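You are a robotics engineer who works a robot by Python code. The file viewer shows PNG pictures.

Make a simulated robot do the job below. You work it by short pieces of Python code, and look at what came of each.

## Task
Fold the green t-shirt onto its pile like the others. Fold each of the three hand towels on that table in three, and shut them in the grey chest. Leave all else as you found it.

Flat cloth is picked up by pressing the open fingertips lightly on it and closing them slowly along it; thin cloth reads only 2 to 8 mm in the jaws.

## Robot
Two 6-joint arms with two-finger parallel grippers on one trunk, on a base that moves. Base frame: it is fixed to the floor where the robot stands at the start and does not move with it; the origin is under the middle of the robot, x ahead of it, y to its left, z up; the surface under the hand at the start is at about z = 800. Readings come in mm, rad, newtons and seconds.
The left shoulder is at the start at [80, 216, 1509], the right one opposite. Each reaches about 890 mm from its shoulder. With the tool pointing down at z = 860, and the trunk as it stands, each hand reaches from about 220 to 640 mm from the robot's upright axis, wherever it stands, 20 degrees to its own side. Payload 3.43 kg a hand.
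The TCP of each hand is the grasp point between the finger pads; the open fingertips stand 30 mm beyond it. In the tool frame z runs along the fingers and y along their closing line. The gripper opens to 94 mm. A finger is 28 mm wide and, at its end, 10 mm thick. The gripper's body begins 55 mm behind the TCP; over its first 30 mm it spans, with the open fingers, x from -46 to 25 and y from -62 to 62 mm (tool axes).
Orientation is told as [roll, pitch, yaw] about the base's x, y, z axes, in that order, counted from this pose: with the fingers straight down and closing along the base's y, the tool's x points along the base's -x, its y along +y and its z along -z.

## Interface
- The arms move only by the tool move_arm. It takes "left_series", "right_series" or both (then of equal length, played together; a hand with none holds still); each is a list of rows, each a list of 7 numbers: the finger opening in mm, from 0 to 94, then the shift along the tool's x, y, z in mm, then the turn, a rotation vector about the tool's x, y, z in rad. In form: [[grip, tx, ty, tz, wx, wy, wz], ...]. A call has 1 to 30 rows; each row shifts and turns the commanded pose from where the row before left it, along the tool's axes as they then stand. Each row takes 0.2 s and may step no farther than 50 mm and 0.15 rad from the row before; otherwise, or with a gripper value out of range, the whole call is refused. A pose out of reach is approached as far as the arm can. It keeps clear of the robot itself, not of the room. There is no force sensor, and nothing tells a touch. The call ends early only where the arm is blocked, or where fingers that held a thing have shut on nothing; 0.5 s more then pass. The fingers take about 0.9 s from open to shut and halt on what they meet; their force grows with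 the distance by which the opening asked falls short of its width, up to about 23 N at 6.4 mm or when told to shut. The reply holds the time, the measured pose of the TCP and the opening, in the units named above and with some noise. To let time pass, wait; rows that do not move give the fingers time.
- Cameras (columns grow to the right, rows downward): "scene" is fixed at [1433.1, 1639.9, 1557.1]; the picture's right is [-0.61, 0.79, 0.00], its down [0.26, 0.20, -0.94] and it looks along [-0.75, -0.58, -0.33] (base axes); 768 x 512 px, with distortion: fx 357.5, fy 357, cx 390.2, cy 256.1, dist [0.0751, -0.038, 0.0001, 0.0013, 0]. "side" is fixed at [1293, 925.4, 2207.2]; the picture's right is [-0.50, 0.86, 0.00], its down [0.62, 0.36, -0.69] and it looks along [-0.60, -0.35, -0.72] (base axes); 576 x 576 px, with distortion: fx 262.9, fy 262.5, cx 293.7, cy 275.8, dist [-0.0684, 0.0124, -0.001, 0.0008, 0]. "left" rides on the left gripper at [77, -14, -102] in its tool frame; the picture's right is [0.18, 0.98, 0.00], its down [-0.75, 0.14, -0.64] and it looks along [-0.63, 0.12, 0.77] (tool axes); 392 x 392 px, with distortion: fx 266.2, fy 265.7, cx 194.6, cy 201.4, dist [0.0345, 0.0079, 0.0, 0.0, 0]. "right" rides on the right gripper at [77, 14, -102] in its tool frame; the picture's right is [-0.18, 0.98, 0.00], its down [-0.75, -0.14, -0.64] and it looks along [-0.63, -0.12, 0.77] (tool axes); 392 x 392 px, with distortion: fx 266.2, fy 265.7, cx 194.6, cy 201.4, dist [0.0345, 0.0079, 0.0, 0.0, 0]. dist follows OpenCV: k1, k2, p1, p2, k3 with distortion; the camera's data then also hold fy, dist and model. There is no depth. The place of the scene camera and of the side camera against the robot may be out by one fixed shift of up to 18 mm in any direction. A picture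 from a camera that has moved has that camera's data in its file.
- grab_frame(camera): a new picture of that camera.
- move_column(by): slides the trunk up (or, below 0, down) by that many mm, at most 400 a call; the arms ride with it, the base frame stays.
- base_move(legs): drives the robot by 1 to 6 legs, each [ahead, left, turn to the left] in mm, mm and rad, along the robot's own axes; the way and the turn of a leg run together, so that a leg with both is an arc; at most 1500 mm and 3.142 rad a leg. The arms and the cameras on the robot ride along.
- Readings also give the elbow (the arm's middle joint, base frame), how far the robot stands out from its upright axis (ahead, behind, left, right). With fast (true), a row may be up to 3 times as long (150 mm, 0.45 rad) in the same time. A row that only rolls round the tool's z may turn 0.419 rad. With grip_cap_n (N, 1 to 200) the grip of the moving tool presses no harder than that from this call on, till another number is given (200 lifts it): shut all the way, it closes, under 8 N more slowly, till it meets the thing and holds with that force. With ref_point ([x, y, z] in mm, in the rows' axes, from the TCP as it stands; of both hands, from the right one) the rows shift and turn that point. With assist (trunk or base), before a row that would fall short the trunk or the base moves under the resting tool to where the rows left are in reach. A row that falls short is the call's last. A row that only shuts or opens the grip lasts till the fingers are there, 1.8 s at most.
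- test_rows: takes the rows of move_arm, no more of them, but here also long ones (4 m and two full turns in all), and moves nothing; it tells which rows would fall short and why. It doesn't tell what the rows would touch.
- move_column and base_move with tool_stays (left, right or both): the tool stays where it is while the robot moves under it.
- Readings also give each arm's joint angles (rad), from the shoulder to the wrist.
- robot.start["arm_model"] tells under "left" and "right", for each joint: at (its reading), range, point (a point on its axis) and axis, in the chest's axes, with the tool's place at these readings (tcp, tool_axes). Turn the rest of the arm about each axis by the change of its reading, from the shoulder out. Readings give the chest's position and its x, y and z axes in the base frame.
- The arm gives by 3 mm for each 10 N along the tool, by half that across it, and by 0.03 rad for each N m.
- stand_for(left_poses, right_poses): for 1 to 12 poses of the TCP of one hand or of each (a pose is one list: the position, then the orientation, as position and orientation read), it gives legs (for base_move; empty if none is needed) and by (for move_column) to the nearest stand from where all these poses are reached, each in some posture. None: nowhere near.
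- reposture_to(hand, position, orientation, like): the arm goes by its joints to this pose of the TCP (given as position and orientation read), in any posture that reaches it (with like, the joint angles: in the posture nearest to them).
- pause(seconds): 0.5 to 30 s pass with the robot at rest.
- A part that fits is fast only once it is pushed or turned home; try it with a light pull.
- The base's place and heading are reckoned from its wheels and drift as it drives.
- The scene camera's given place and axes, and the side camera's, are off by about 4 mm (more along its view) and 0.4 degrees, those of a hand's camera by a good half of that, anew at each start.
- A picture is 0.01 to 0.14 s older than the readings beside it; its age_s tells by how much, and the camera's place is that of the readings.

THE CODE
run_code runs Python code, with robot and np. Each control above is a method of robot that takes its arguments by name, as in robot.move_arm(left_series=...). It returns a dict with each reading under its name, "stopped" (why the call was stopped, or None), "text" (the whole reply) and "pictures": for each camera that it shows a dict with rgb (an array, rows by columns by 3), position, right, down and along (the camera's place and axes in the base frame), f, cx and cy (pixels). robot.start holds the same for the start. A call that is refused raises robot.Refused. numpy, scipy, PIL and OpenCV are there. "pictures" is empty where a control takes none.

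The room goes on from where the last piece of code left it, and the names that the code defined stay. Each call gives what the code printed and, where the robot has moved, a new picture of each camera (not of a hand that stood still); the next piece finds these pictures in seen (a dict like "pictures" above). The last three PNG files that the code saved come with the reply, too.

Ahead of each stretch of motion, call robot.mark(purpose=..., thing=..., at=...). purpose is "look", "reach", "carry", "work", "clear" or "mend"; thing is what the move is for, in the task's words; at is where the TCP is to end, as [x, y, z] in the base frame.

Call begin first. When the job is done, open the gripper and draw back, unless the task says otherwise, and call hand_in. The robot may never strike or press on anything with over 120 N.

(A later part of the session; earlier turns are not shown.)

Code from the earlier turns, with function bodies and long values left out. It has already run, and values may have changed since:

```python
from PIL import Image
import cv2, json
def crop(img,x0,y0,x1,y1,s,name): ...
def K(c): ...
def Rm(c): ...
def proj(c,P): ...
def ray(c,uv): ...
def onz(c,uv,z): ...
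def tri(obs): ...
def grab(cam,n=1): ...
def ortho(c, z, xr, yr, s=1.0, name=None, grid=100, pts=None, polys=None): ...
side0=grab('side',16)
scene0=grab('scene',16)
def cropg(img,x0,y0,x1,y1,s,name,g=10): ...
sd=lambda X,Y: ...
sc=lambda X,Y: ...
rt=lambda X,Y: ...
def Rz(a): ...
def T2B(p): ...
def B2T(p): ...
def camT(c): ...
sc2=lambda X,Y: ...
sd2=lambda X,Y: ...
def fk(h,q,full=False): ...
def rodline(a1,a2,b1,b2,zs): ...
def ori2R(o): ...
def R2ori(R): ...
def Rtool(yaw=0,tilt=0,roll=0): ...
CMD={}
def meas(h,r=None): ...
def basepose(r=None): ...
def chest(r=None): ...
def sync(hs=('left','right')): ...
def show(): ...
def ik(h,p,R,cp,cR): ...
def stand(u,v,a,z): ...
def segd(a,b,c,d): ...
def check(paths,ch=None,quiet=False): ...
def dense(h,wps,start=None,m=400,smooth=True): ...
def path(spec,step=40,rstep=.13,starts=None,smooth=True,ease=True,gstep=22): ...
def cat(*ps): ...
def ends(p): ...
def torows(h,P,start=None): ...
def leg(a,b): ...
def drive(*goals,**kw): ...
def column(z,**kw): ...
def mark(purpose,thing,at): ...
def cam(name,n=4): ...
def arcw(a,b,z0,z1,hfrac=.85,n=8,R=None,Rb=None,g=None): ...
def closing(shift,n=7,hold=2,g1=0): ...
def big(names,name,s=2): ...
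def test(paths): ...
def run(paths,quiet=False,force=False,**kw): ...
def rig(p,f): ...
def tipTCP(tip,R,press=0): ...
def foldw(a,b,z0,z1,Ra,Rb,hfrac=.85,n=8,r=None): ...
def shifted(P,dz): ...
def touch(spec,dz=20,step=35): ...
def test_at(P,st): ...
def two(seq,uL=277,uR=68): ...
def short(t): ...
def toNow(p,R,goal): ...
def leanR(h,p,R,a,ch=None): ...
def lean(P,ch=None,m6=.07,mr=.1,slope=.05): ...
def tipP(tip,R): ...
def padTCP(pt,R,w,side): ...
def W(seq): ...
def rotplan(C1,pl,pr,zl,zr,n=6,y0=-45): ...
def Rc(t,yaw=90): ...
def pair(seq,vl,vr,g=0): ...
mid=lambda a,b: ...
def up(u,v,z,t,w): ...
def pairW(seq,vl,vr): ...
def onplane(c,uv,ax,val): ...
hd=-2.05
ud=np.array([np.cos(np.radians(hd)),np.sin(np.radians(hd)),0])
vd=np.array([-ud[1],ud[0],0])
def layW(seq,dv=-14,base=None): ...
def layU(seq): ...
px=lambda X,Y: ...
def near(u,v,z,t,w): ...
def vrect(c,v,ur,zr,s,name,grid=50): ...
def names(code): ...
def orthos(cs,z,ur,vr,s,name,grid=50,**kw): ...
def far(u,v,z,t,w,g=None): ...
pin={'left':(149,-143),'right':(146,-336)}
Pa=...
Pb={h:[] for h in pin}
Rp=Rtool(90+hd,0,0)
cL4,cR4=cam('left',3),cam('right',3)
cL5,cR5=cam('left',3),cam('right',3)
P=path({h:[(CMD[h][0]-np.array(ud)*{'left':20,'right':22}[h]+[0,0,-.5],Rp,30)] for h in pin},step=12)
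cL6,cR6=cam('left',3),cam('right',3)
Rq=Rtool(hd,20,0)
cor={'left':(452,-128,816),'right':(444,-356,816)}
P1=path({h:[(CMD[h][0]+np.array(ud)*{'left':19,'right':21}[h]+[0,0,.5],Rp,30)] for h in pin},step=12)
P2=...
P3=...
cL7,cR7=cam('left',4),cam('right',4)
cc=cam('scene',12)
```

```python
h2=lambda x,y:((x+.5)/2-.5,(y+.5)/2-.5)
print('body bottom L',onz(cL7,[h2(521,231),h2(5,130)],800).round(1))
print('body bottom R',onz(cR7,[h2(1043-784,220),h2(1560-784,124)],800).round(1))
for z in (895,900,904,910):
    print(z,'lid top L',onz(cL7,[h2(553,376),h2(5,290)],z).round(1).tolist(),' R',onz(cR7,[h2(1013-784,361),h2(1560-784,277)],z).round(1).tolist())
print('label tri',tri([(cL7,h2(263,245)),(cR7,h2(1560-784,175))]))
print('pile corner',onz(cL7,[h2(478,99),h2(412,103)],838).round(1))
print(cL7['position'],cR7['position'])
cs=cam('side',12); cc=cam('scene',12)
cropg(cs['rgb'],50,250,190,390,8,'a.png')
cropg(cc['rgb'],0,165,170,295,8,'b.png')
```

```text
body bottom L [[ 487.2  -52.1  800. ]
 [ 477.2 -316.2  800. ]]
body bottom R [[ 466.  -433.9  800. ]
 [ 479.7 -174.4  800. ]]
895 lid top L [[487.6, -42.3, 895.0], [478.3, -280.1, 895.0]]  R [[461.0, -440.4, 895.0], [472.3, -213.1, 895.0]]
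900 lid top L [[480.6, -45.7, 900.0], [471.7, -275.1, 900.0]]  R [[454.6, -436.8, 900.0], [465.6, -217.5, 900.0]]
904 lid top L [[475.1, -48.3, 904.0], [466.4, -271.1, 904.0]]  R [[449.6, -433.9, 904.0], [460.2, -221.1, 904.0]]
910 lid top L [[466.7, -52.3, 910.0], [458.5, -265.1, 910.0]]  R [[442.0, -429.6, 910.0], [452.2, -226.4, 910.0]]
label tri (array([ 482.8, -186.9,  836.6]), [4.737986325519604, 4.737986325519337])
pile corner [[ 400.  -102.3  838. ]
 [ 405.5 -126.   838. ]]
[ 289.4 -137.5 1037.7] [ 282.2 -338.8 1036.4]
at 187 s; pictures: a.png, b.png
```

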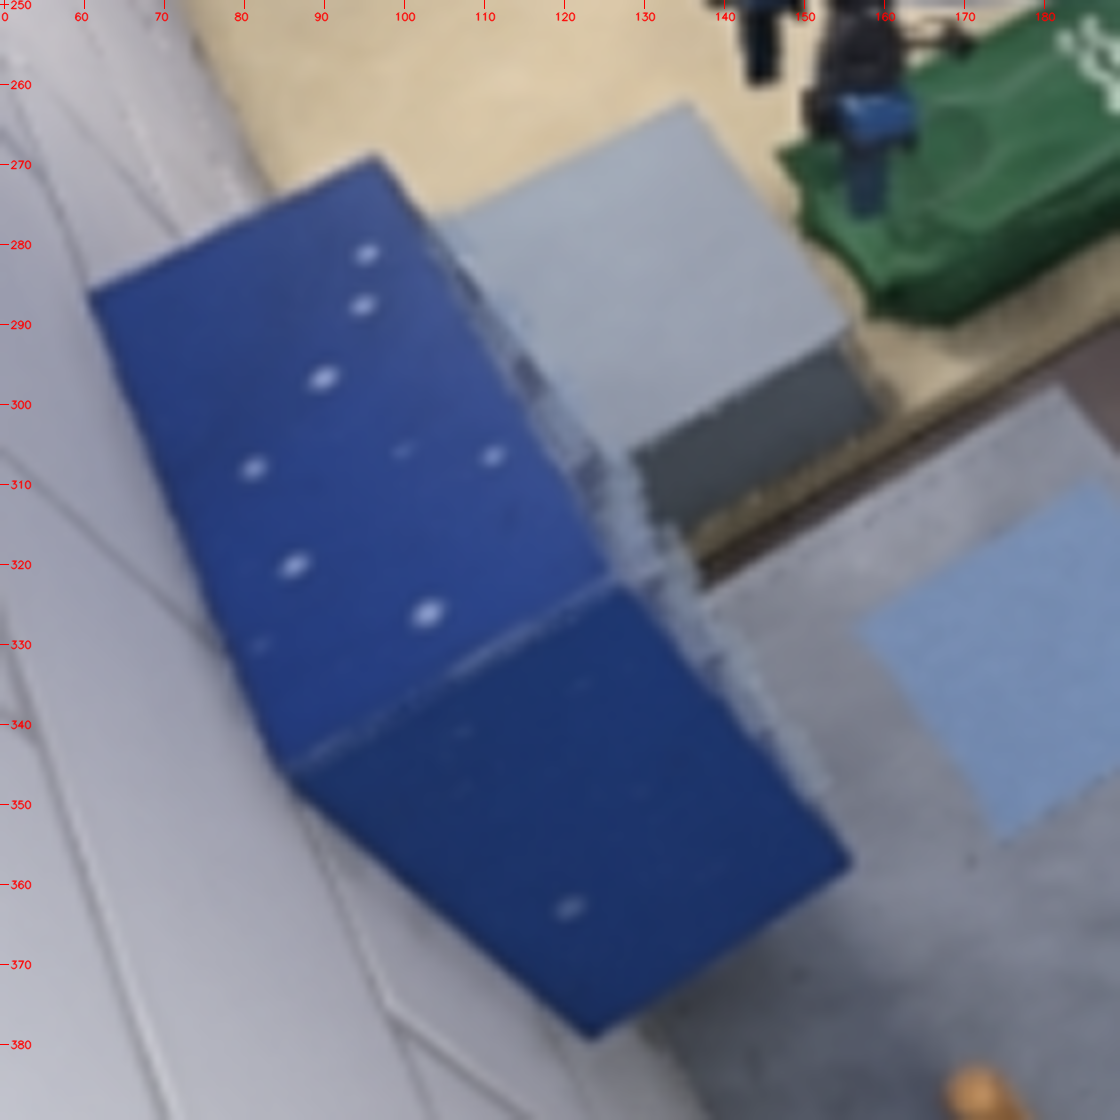

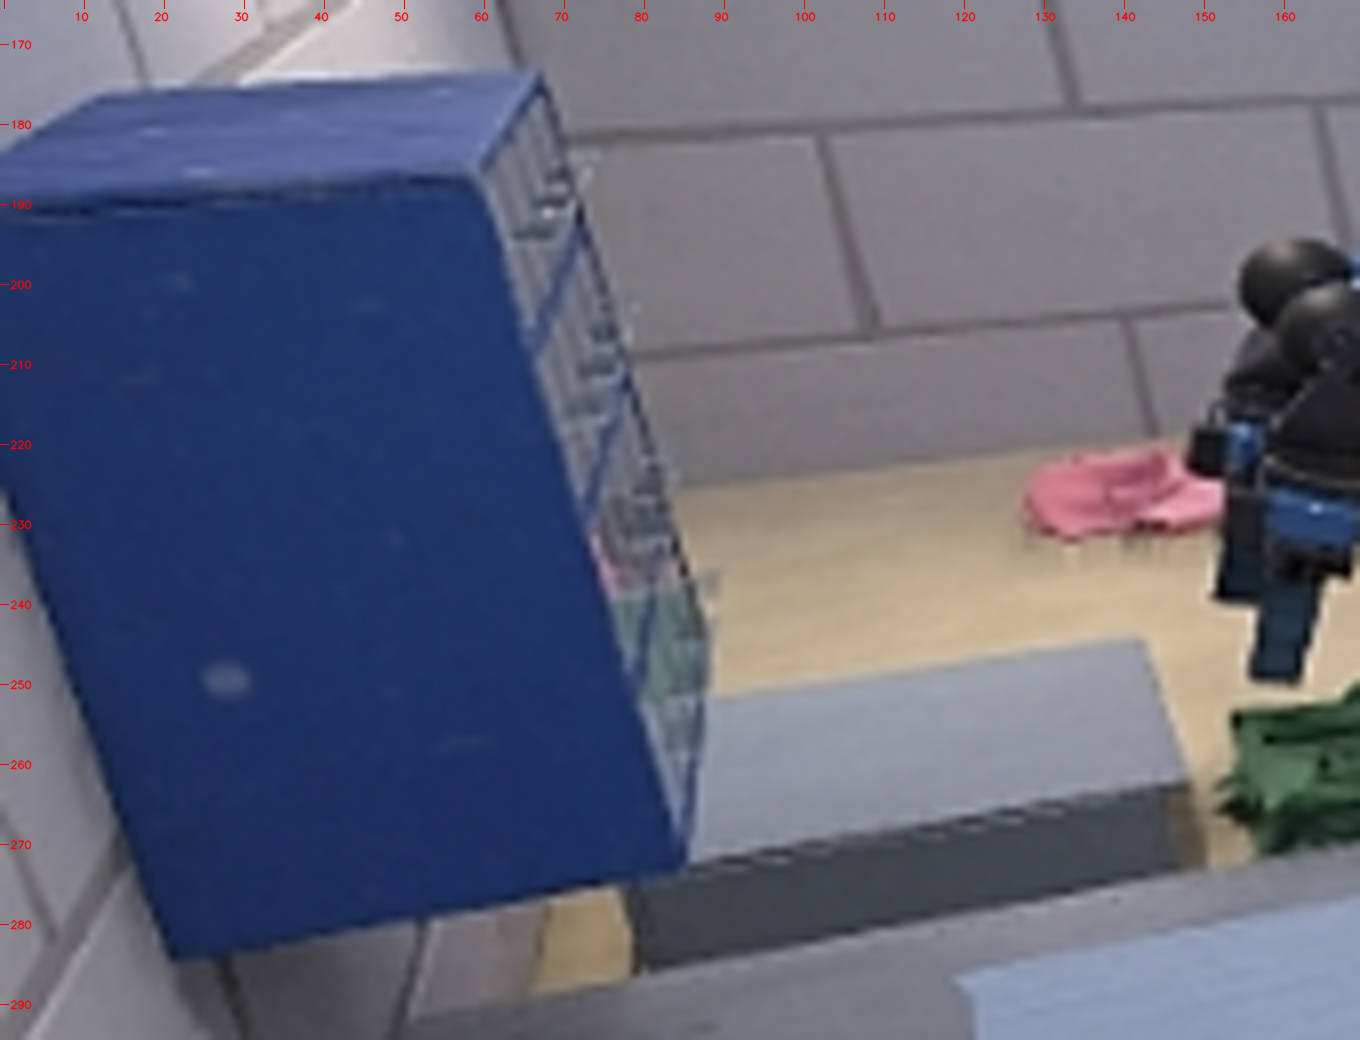

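```python
for nm,a,b in (('top far',(96.5,268.5),(66.5,173)),('top near',(126.5,321.5),(59,186.5)),('bot near',(156,357),(85.5,273.5))):
    print(nm,tri([(cs,a),(cc,b)]))
Rq=Rtool(hd,18,0)
tgt=np.array([392,-243,839.])
Pa=path({'left':[(tipTCP(tgt+[0,10,45],Rq),Rq,34),(tipTCP(tgt+[0,0,14],Rq),Rq,34)],'right':[(np.array([300,-500,985.]),Rtool(hd,15,0),30)]},step=32)
Pb=path({'left':[(tipTCP(tgt,Rq),Rq,34)]},step=8,starts=ends(Pa)); Pb['right']=[Pa['right'][-1]]*len(Pb['left'])
P=cat(Pa,Pb); print(short(test(P)),check(P,quiet=True),len(P['left']))
mark('mend','pile of t-shirts',P['left'][-1][0])
run(P)
big(['left'],'c.png')
```

```text
top far (array([ 633.6,  182.8, 1384.5]), [2.3313628918333293, 2.3313628918331193])
top near (array([ 634.9,  577.6, 1379. ]), [0.6297808167643594, 0.6297808167643671])
bot near (array([ 634.1,  574.6, 1081.1]), [1.2321160363785284, 1.232116036378549])
Traceback (most recent call last):
  File "code92", line 5, in <module>
    Pa=path({'left':[(tipTCP(tgt+[0,10,45],Rq),Rq,34),(tipTCP(tgt+[0,0,14],Rq),Rq,34)],'right':[(np.array([300,-500,985.]),Rtool(hd,15,0),30)]},step=32)
IndexError: index 2 is out of bounds for axis 0 with size 2
at 187 s; pictures: none, as the robot has not moved
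```

```python
_path=path
def path(spec,**kw):
    """hands may have different numbers of waypoints: shorter lists are spread over the longer ones"""
    ns={len(v) for v in spec.values()}
    if len(ns)==1: return _path(spec,**kw)
    st=kw.pop('starts',None) or {}
    parts={h:_path({h:v},starts={h:st[h]} if h in st else None,**kw)[h] for h,v in spec.items()}
    n=max(len(v) for v in parts.values())
    return {h:v+[v[-1]]*(n-len(v)) for h,v in parts.items()}
Pa=path({'left':[(tipTCP(tgt+[0,10,45],Rq),Rq,34),(tipTCP(tgt+[0,0,14],Rq),Rq,34)],'right':[(np.array([300,-500,985.]),Rtool(hd,15,0),30)]},step=32)
Pb=path({'left':[(tipTCP(tgt,Rq),Rq,34)]},step=8,starts=ends(Pa)); Pb['right']=[Pa['right'][-1]]*len(Pb['left'])
P=cat(Pa,Pb); print(short(test(P)),check(P,quiet=True),len(P['left']))
mark('mend','pile of t-shirts',P['left'][-1][0])
run(P)
big(['left'],'c.png')
```

```text
ok {'left': 0.31, 'right': 0.27, 'gap': np.float64(184.76020335080375)} 9
t 189.6 stopped None base [-263.1 -208.7] -2.5 chest z 1420.3
  left [ 383.3 -243.2  874.3] rpy [ -0.1 -17.9  -2.1] w 34.0 err [ 0.6 -0.6  2.4] q [-0.42, 0.62, 0.0, 0.83, -0.14, -1.16, 0.46]
  right [ 299.1 -499.8  984.8] rpy [ -0. -15.  -2.] w 30.0 err [-0.9  0.2 -0.2] q [0.12, 0.29, 0.0, 1.71, 0.03, -1.74, -0.12]
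at 190 s; pictures: scene, right, left, side, c.png
```

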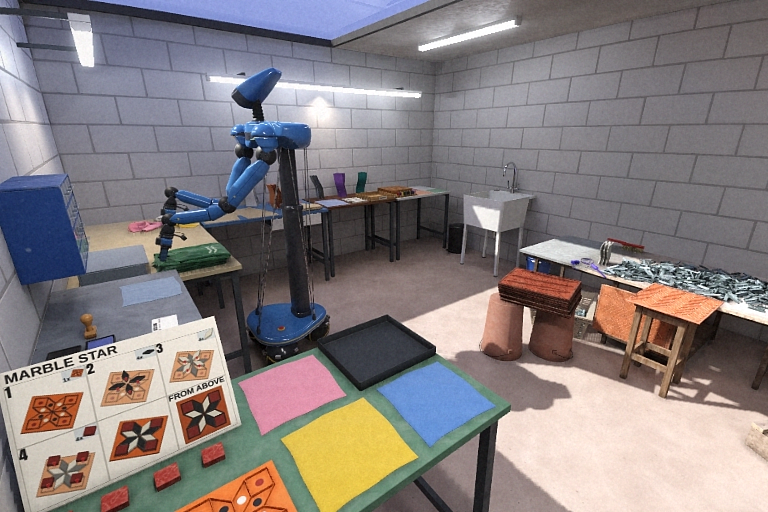

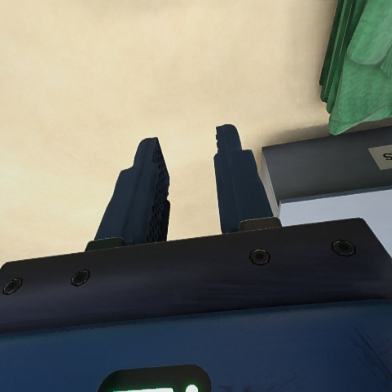

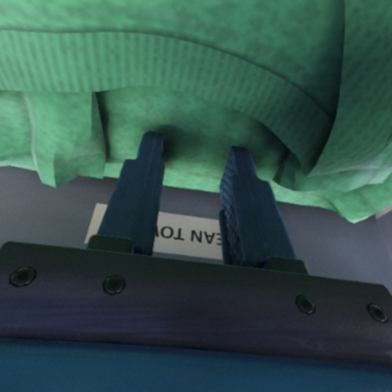

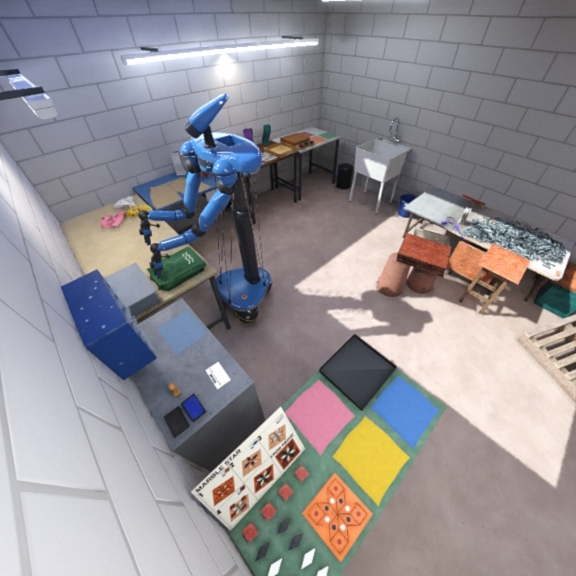

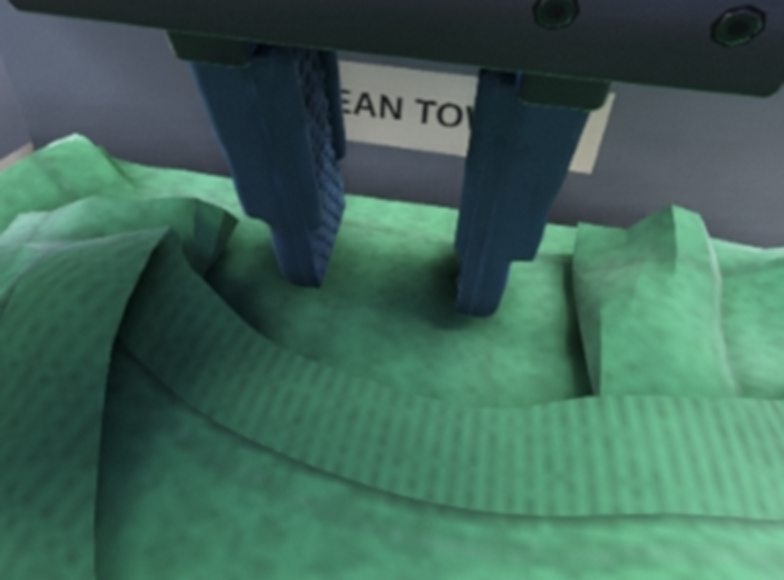

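```python
P=path({'left':[(CMD['left'][0]-np.array(ud)*19,Rq,34)]},step=10)
run(P)
cc=cam('scene',12); vrect(cc,-75,(-50,550),(760,960),2.2,'b.png')
big(['left','right'],'c.png')
```

```text
t 190.4 stopped None base [-263.  -208.8] -2.5 chest z 1420.2
  left [ 366.4 -242.2  874.4] rpy [ -0.1 -18.3  -2.1] w 34.0 err [ 2.7 -0.2  2.5] q [-0.43, 0.54, 0.0, 0.96, -0.14, -1.21, 0.47]
  right [ 299.3 -500.   984.9] rpy [ -0. -15.  -2.] w 30.0 err [-0.7  0.  -0.1] q [0.12, 0.29, 0.0, 1.71, 0.03, -1.74, -0.12]
at 190 s; pictures: scene, left, side, b.png, c.png
```

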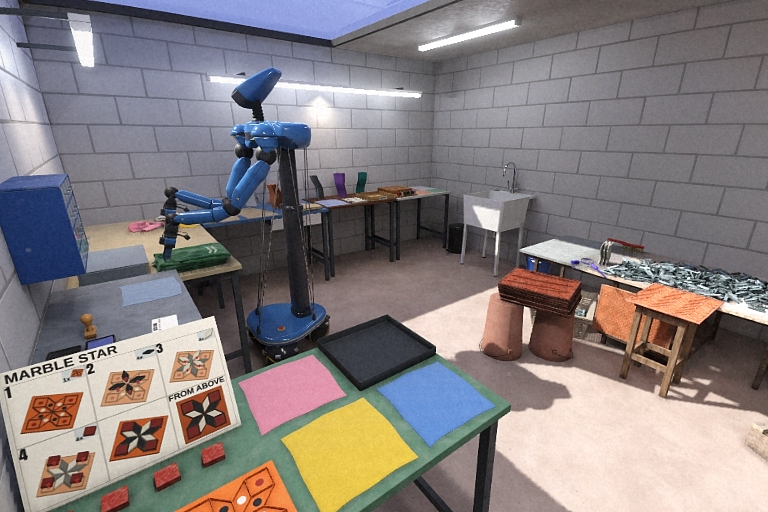

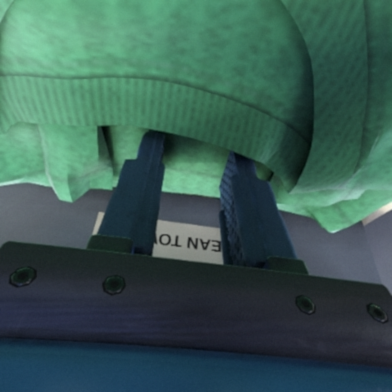

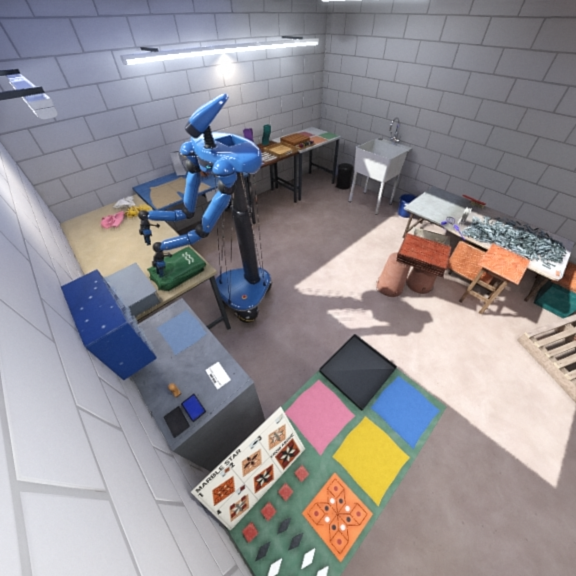

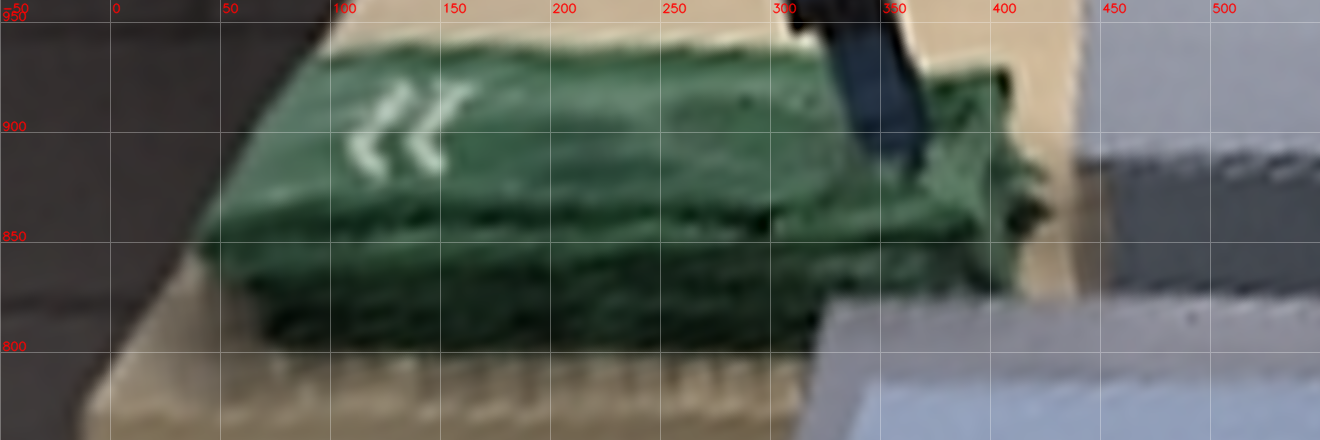

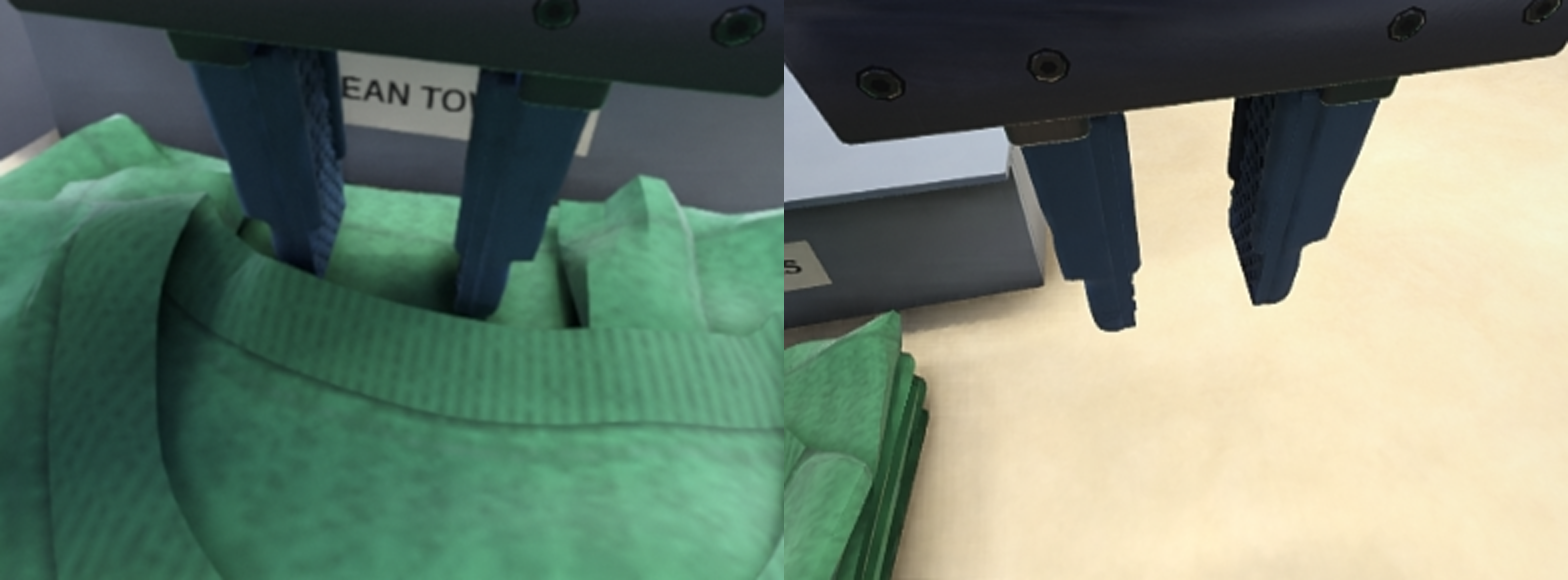

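```python
Rs={'left':Rtool(hd,12,-18),'right':Rtool(hd,12,18)}
def side_pose(h,u,v,z):
    R=Rs[h]; s=-1 if h=='left' else 1      # outer face toward the pile
    y=R[:,1]*np.sign(R[1,1])
    return (np.array([u,v,z],float)-30*R[:,2]-s*10*y,R,0)
Pa=path({'left':[(CMD['left'][0]+[9,0,2],Rq,34),(CMD['left'][0]+[5,5,45],Rq,25),side_pose('left',360,-92,885),side_pose('left',360,-90,850),side_pose('left',360,-93,819)],
         'right':[side_pose('right',340,-430,900),side_pose('right',350,-395,850),side_pose('right',350,-388,819)]},step=30)
Pz=path({'left':[side_pose('left',310,-100,819)],'right':[side_pose('right',300,-378,819)]},starts=ends(Pa))
print(short(test(cat(Pa,Pz))),check(cat(Pa,Pz),quiet=True),len(Pa['left']))
print([np.round(p).tolist() for p,R,g in Pa['left']])
```

```text
ok {'left': 0.41, 'right': 0.29, 'gap': np.float64(232.8788138506356)} 11
[[373.0, -242.0, 877.0], [370.0, -239.0, 911.0], [367.0, -229.0, 917.0], [364.0, -202.0, 916.0], [361.0, -164.0, 916.0], [358.0, -124.0, 915.0], [356.0, -91.0, 913.0], [355.0, -74.0, 910.0], [355.0, -71.0, 888.0], [355.0, -72.0, 858.0], [355.0, -74.0, 844.0]]
at 190 s; pictures: scene, side
```

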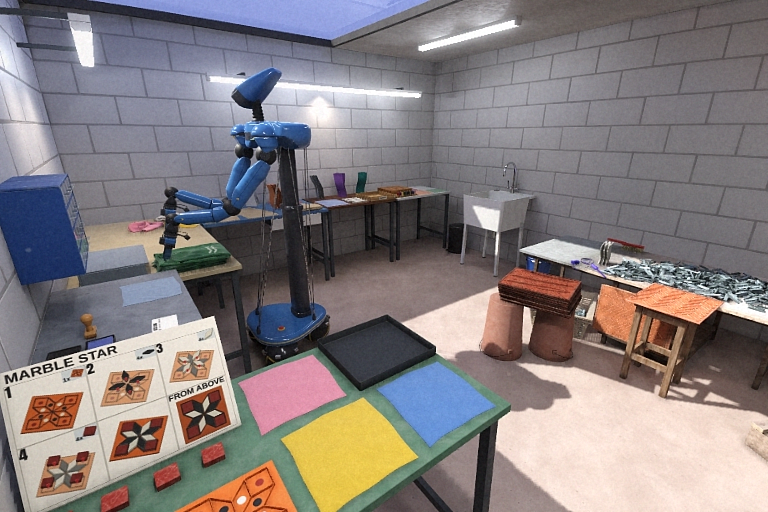

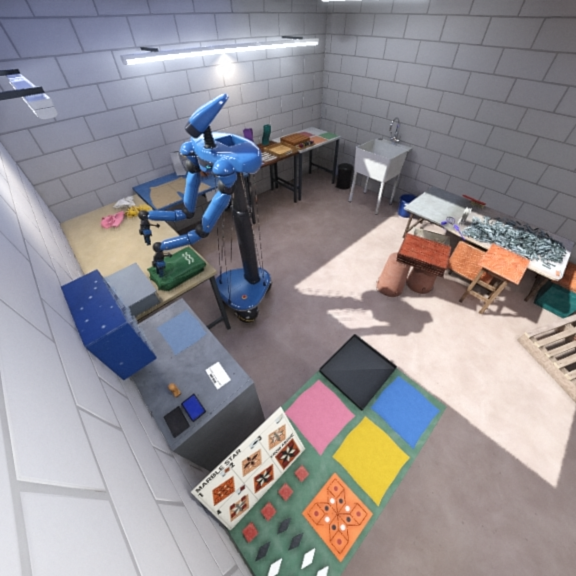

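```python
print('cabinet top edge',onz(cL7,[h2(630,549),h2(782,476)],900).round(1))
vcab=onz(cL7,[h2(782,476)],900)[0,1]
Pa=path({'left':[(CMD['left'][0]+[9,0,2],Rq,34),(CMD['left'][0]+[5,5,55],Rq,25),side_pose('left',360,-94,896),side_pose('left',360,-90,850),side_pose('left',360,-93,819)],
         'right':[side_pose('right',340,-430,900),side_pose('right',350,-395,850),side_pose('right',350,-388,819)]},step=30)
if vcab>30:
    mark('mend','pile of t-shirts',Pa['left'][-1][0]); run(Pa)
    cL8,cR8=cam('left',4),cam('right',4)
    orthos([cL8,cR8],825,(260,470),(-430,-50),2,'a.png',25)
    big(['left','right'],'c.png')
```

```text
cabinet top edge [[715.4 117.9 900. ]
 [550.2 119.1 900. ]]
t 193.3 stopped None base [-263.1 -208.7] -2.5 chest z 1420.2
  left [356.6 -74.5 843.5] rpy [-17.8 -11.9  -2.1] w 0.0 err [ 1.2 -0.5 -0.4] q [0.02, 0.41, 0.0, 1.07, 0.33, -1.28, -0.1]
  right [ 343.8 -406.6  843.5] rpy [ 17.9 -11.8  -1.8] w 0.0 err [-0.3 -0.1 -0.4] q [0.04, 0.42, 0.0, 1.04, 0.34, -1.29, -0.15]
at 193 s; pictures: scene, right, left, side, a.png, c.png
```

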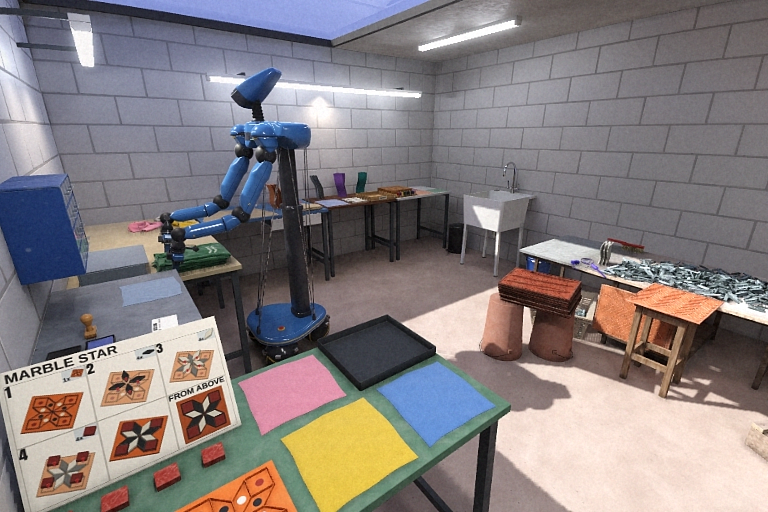

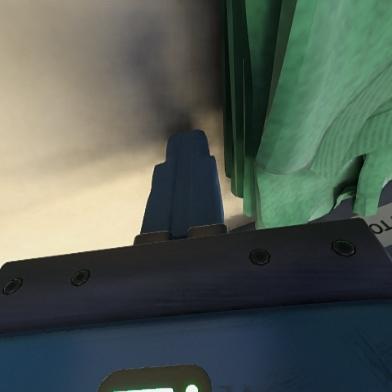

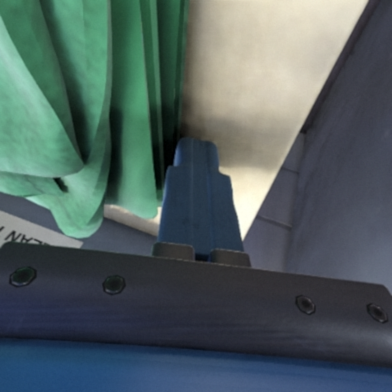

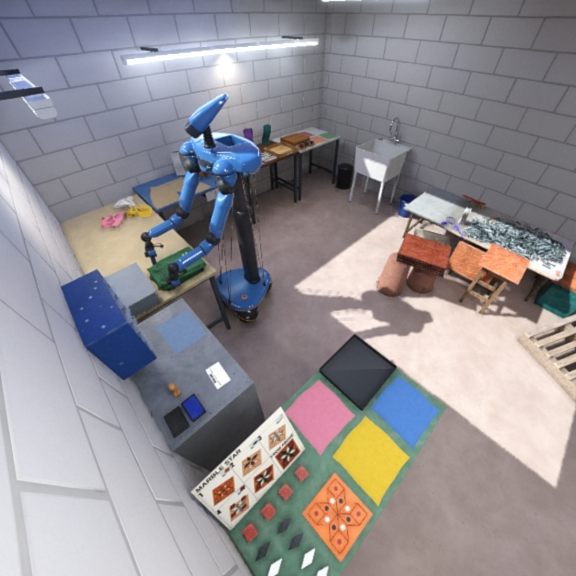

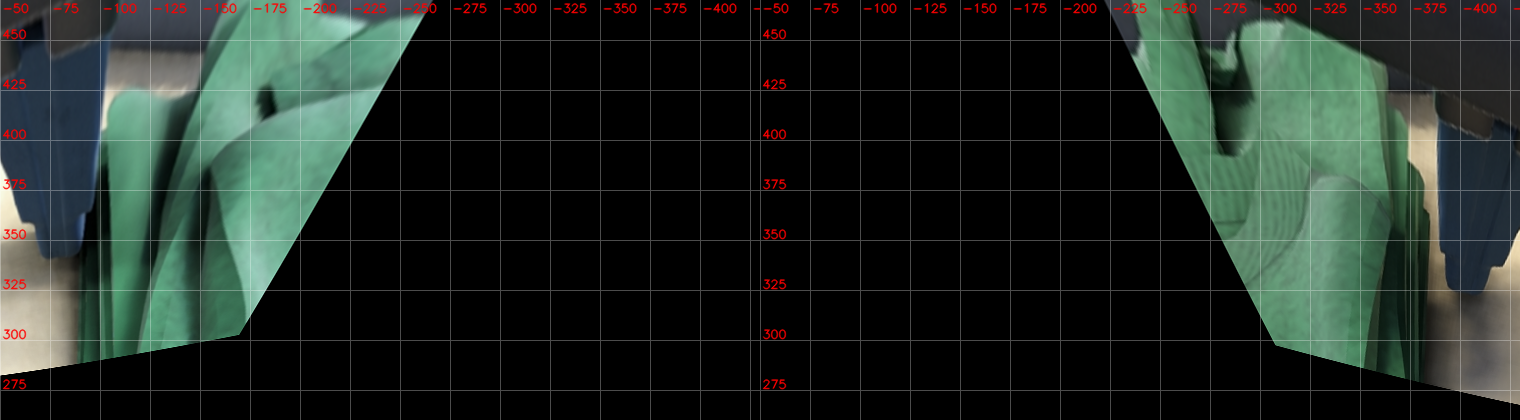

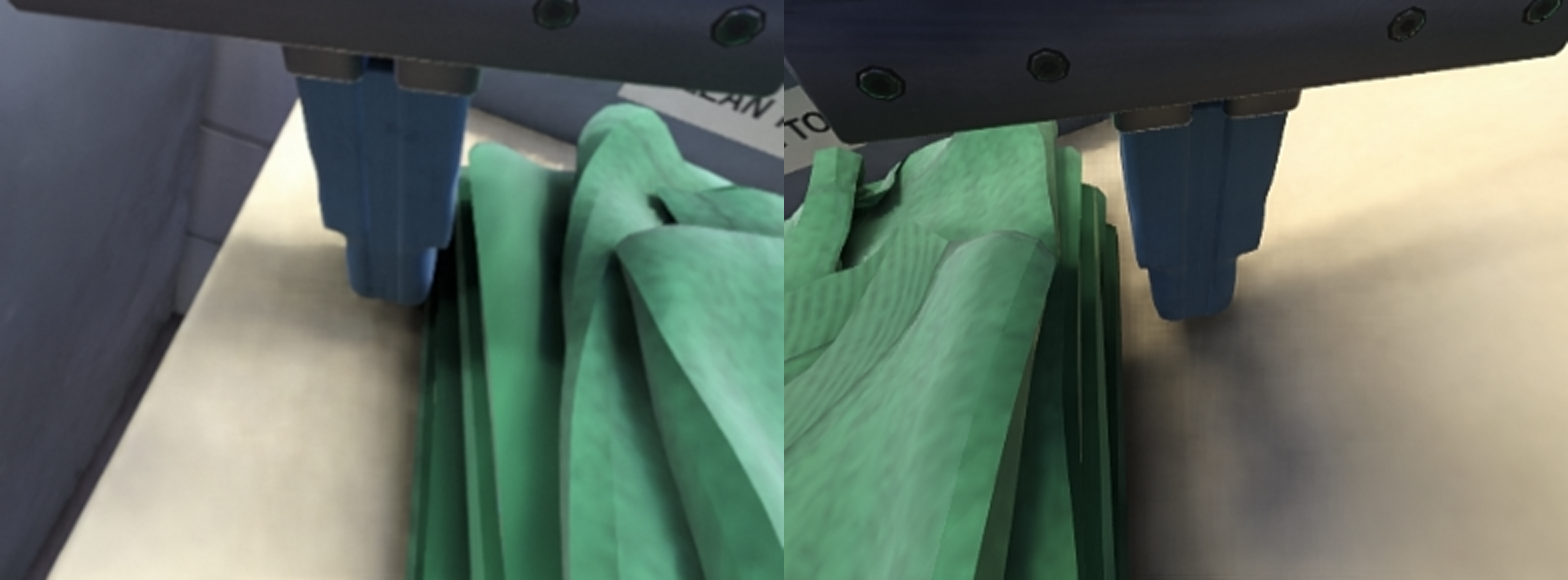

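```python
e0={h:meas(h)[0]-CMD[h][0] for h in pin}
def inward(a,b):
    return path({'left':[(CMD['left'][0]-np.array(vd)*a,Rs['left'],0)],'right':[(CMD['right'][0]+np.array(vd)*b,Rs['right'],0)]},step=6)
run(inward(8,11),quiet=True)
for k in range(4):
    e={h:meas(h)[0]-CMD[h][0]-e0[h] for h in pin}; sq=e['left'][1]-e['right'][1]; print(k,{h:e[h].round(1) for h in e},round(sq,1))
    if sq>2.3: break
    run(inward(1.5,1.5),quiet=True)
show()
big(['left','right'],'c.png')
```

```text
0 {'left': array([-0.2,  2.4,  0.2]), 'right': array([ 0. , -1.1,  0. ])} 3.5
t 194.2 stopped None base [-263.1 -208.7] -2.5 chest z 1420.2
  left [356.1 -80.1 843.7] rpy [-17.5 -11.9  -2. ] w 0.0 err [ 1.   1.9 -0.2] q [0.0, 0.4, 0.0, 1.07, 0.32, -1.28, -0.08]
  right [ 344.2 -396.8  843.5] rpy [ 17.7 -11.8  -1.9] w 0.0 err [-0.2 -1.2 -0.4] q [0.02, 0.42, 0.0, 1.04, 0.33, -1.28, -0.13]
at 194 s; pictures: scene, right, left, side, c.png
```

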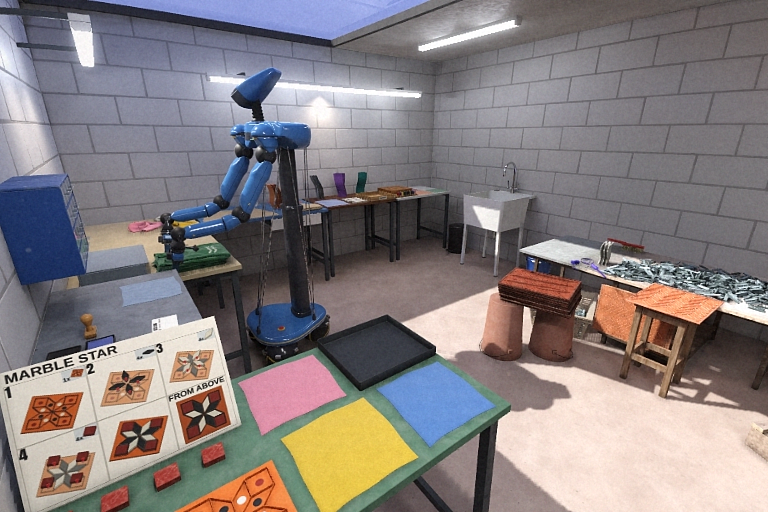

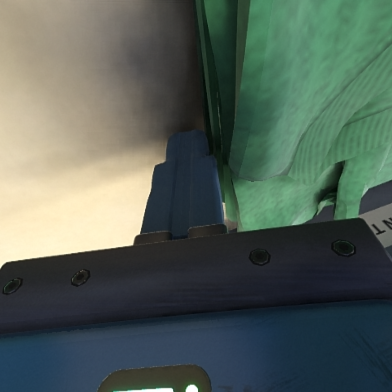

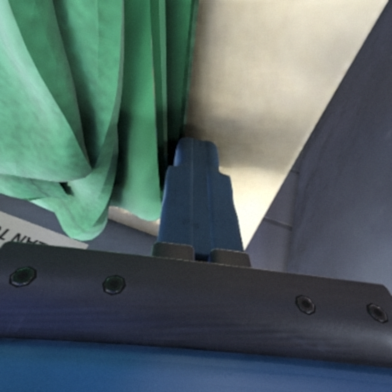

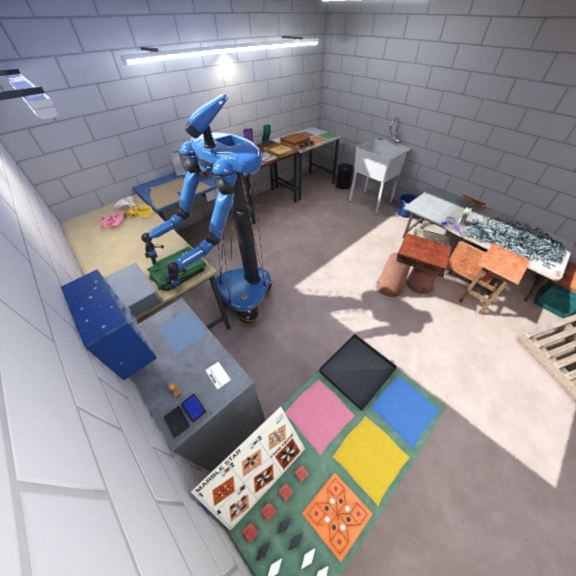

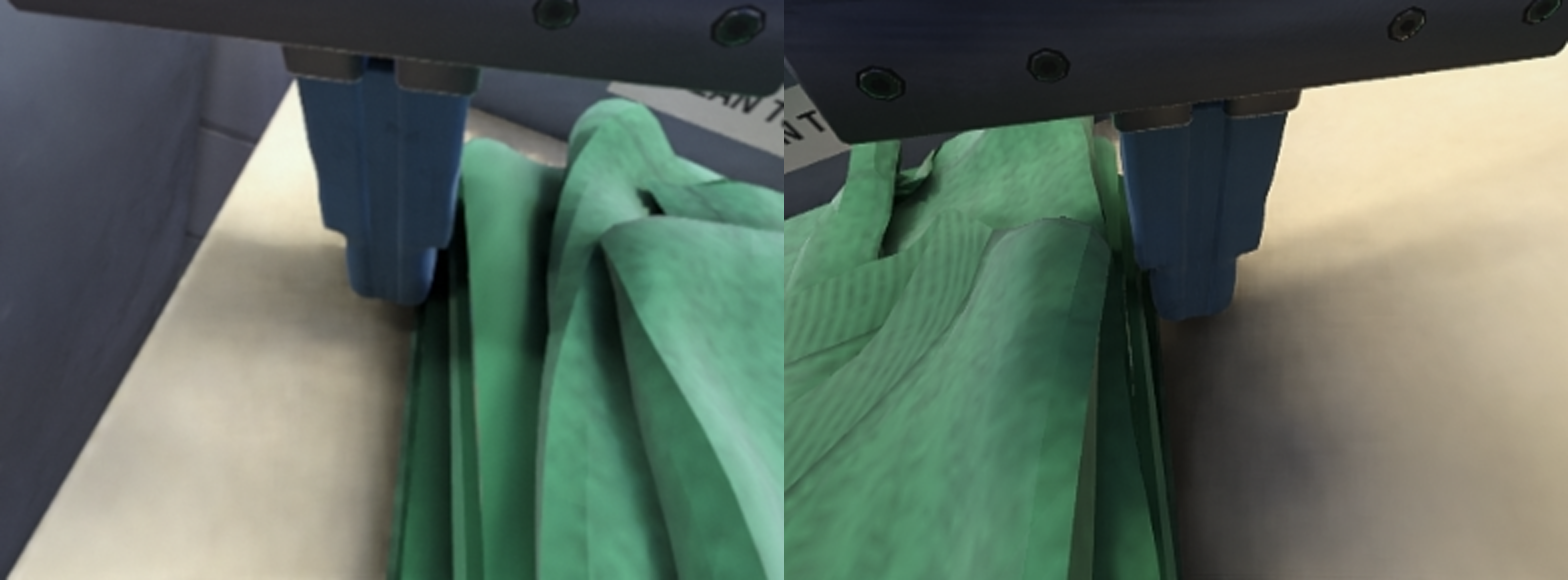

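```python
P=path({h:[(CMD[h][0]-np.array(ud)*43,Rs[h],0)] for h in pin},step=14)
mark('mend','pile of t-shirts',P['left'][-1][0]); run(P)
cc=cam('scene',12); vrect(cc,-75,(-50,550),(760,960),2.2,'b.png')
cs=cam('side',8); ortho(cs,845,(-100,600),(-600,100),1.2,'a.png',50)
c0=camT(scene0) if 'scene0' in globals() else None
vrect(c0,-75,(-50,550),(760,960),2.2,'c.png')
```

```text
t 195.6 stopped None base [-263.1 -208.7] -2.5 chest z 1420.2
  left [312.1 -80.7 843.4] rpy [-17.6 -11.9  -2. ] w 0.0 err [-0.1 -0.2 -0.5] q [-0.0, 0.26, 0.0, 1.28, 0.31, -1.34, -0.06]
  right [ 301.2 -394.7  843.4] rpy [ 17.9 -11.9  -1.9] w 0.0 err [-0.2 -0.7 -0.5] q [0.02, 0.28, 0.0, 1.26, 0.33, -1.35, -0.11]
at 196 s; pictures: scene, right, left, side, b.png, a.png, c.png
```

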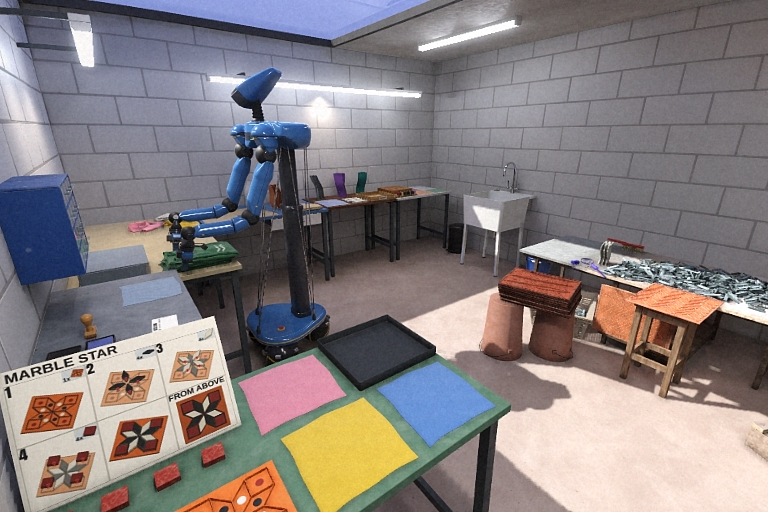

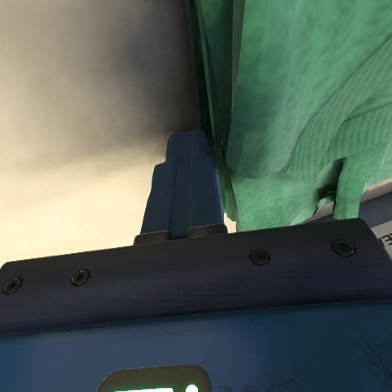

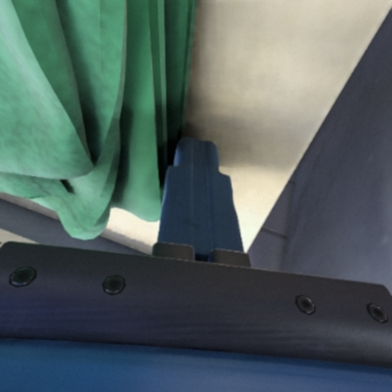

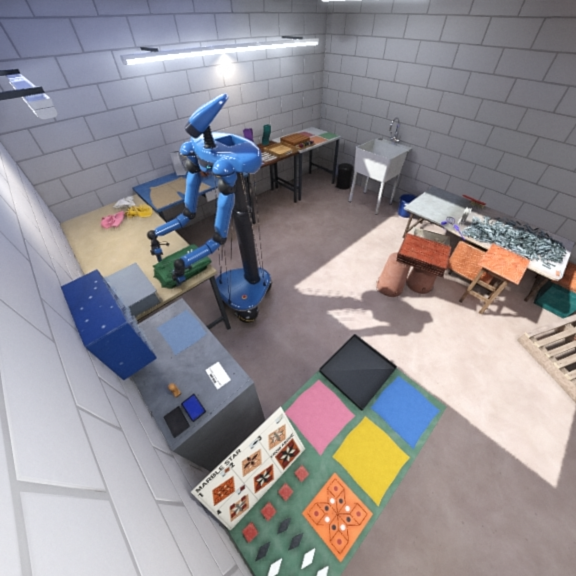

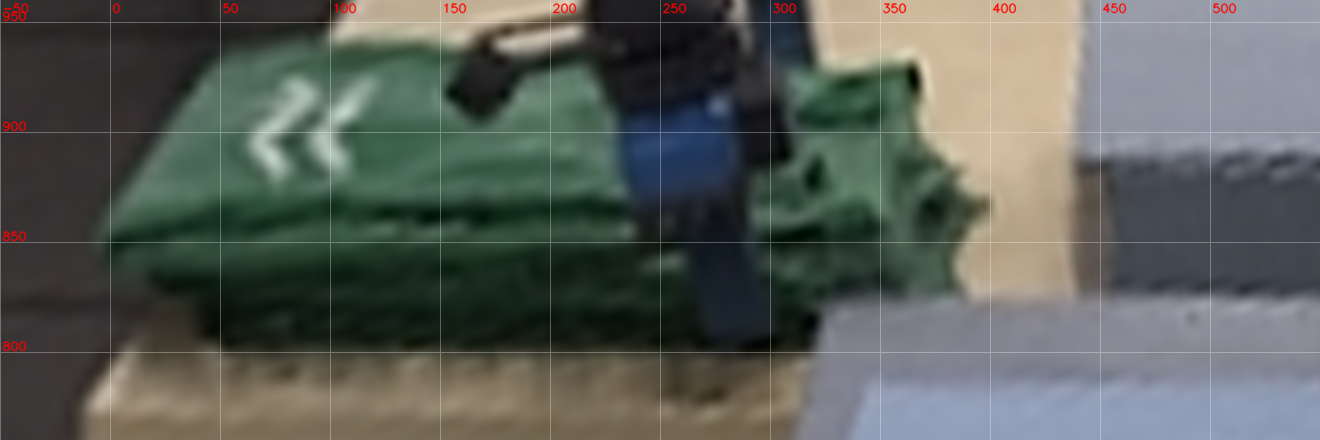

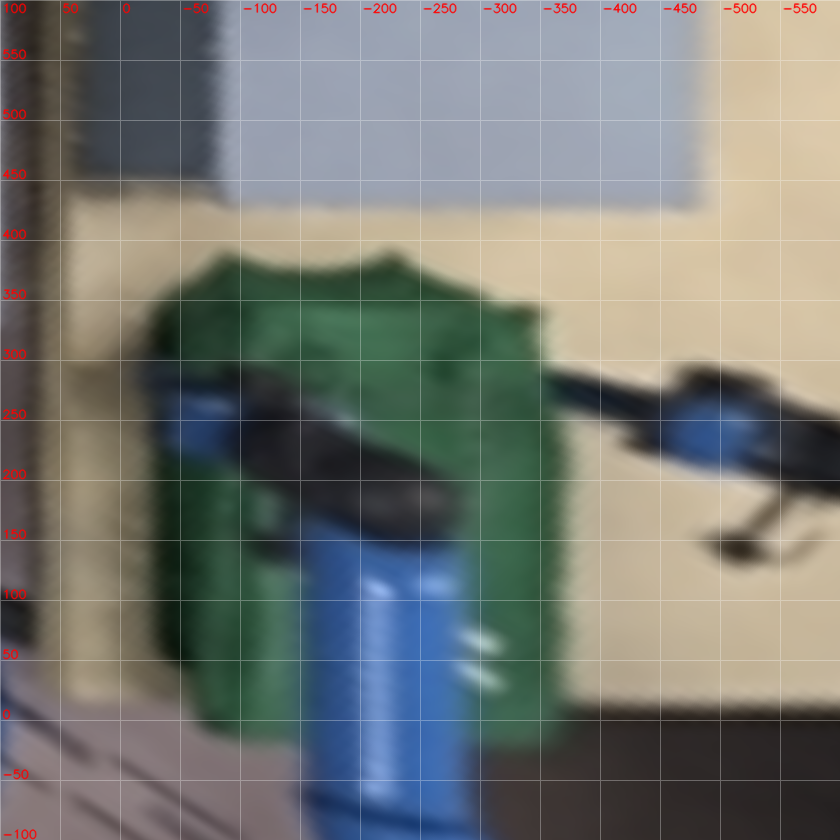

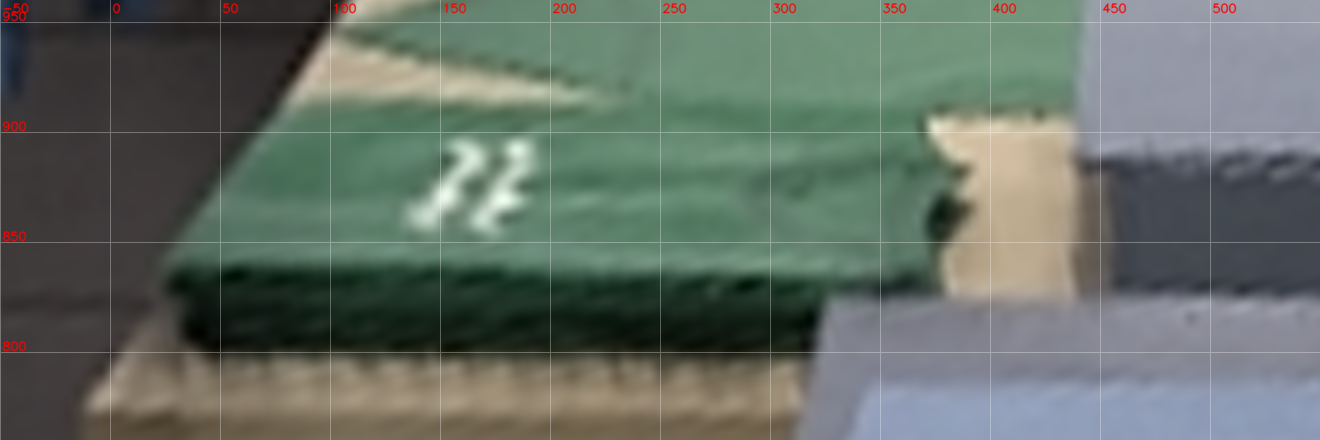

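```python
s0=camT(side0)
orthos([s0,cs],808,(-60,460),(-420,60),1.5,'a.png',50)
cL9,cR9=cam('left',4),cam('right',4)
Image.fromarray(np.vstack([np.hstack([cv2.resize(c['rgb'][:270],None,fx=2,fy=2,interpolation=cv2.INTER_CUBIC)[::-1,::-1] for c in cc_]) for cc_ in ((cL8,cR8),(cL9,cR9))])).save('b.png')
a=cv2.resize(c0['rgb'][235:280,145:245],None,fx=12,fy=12,interpolation=cv2.INTER_CUBIC);b=cv2.resize(cc['rgb'][235:280,145:245],None,fx=12,fy=12,interpolation=cv2.INTER_CUBIC)
Image.fromarray(np.vstack([a,b])).save('c.png')
```

```text
at 196 s; pictures: a.png, b.png, c.png
```

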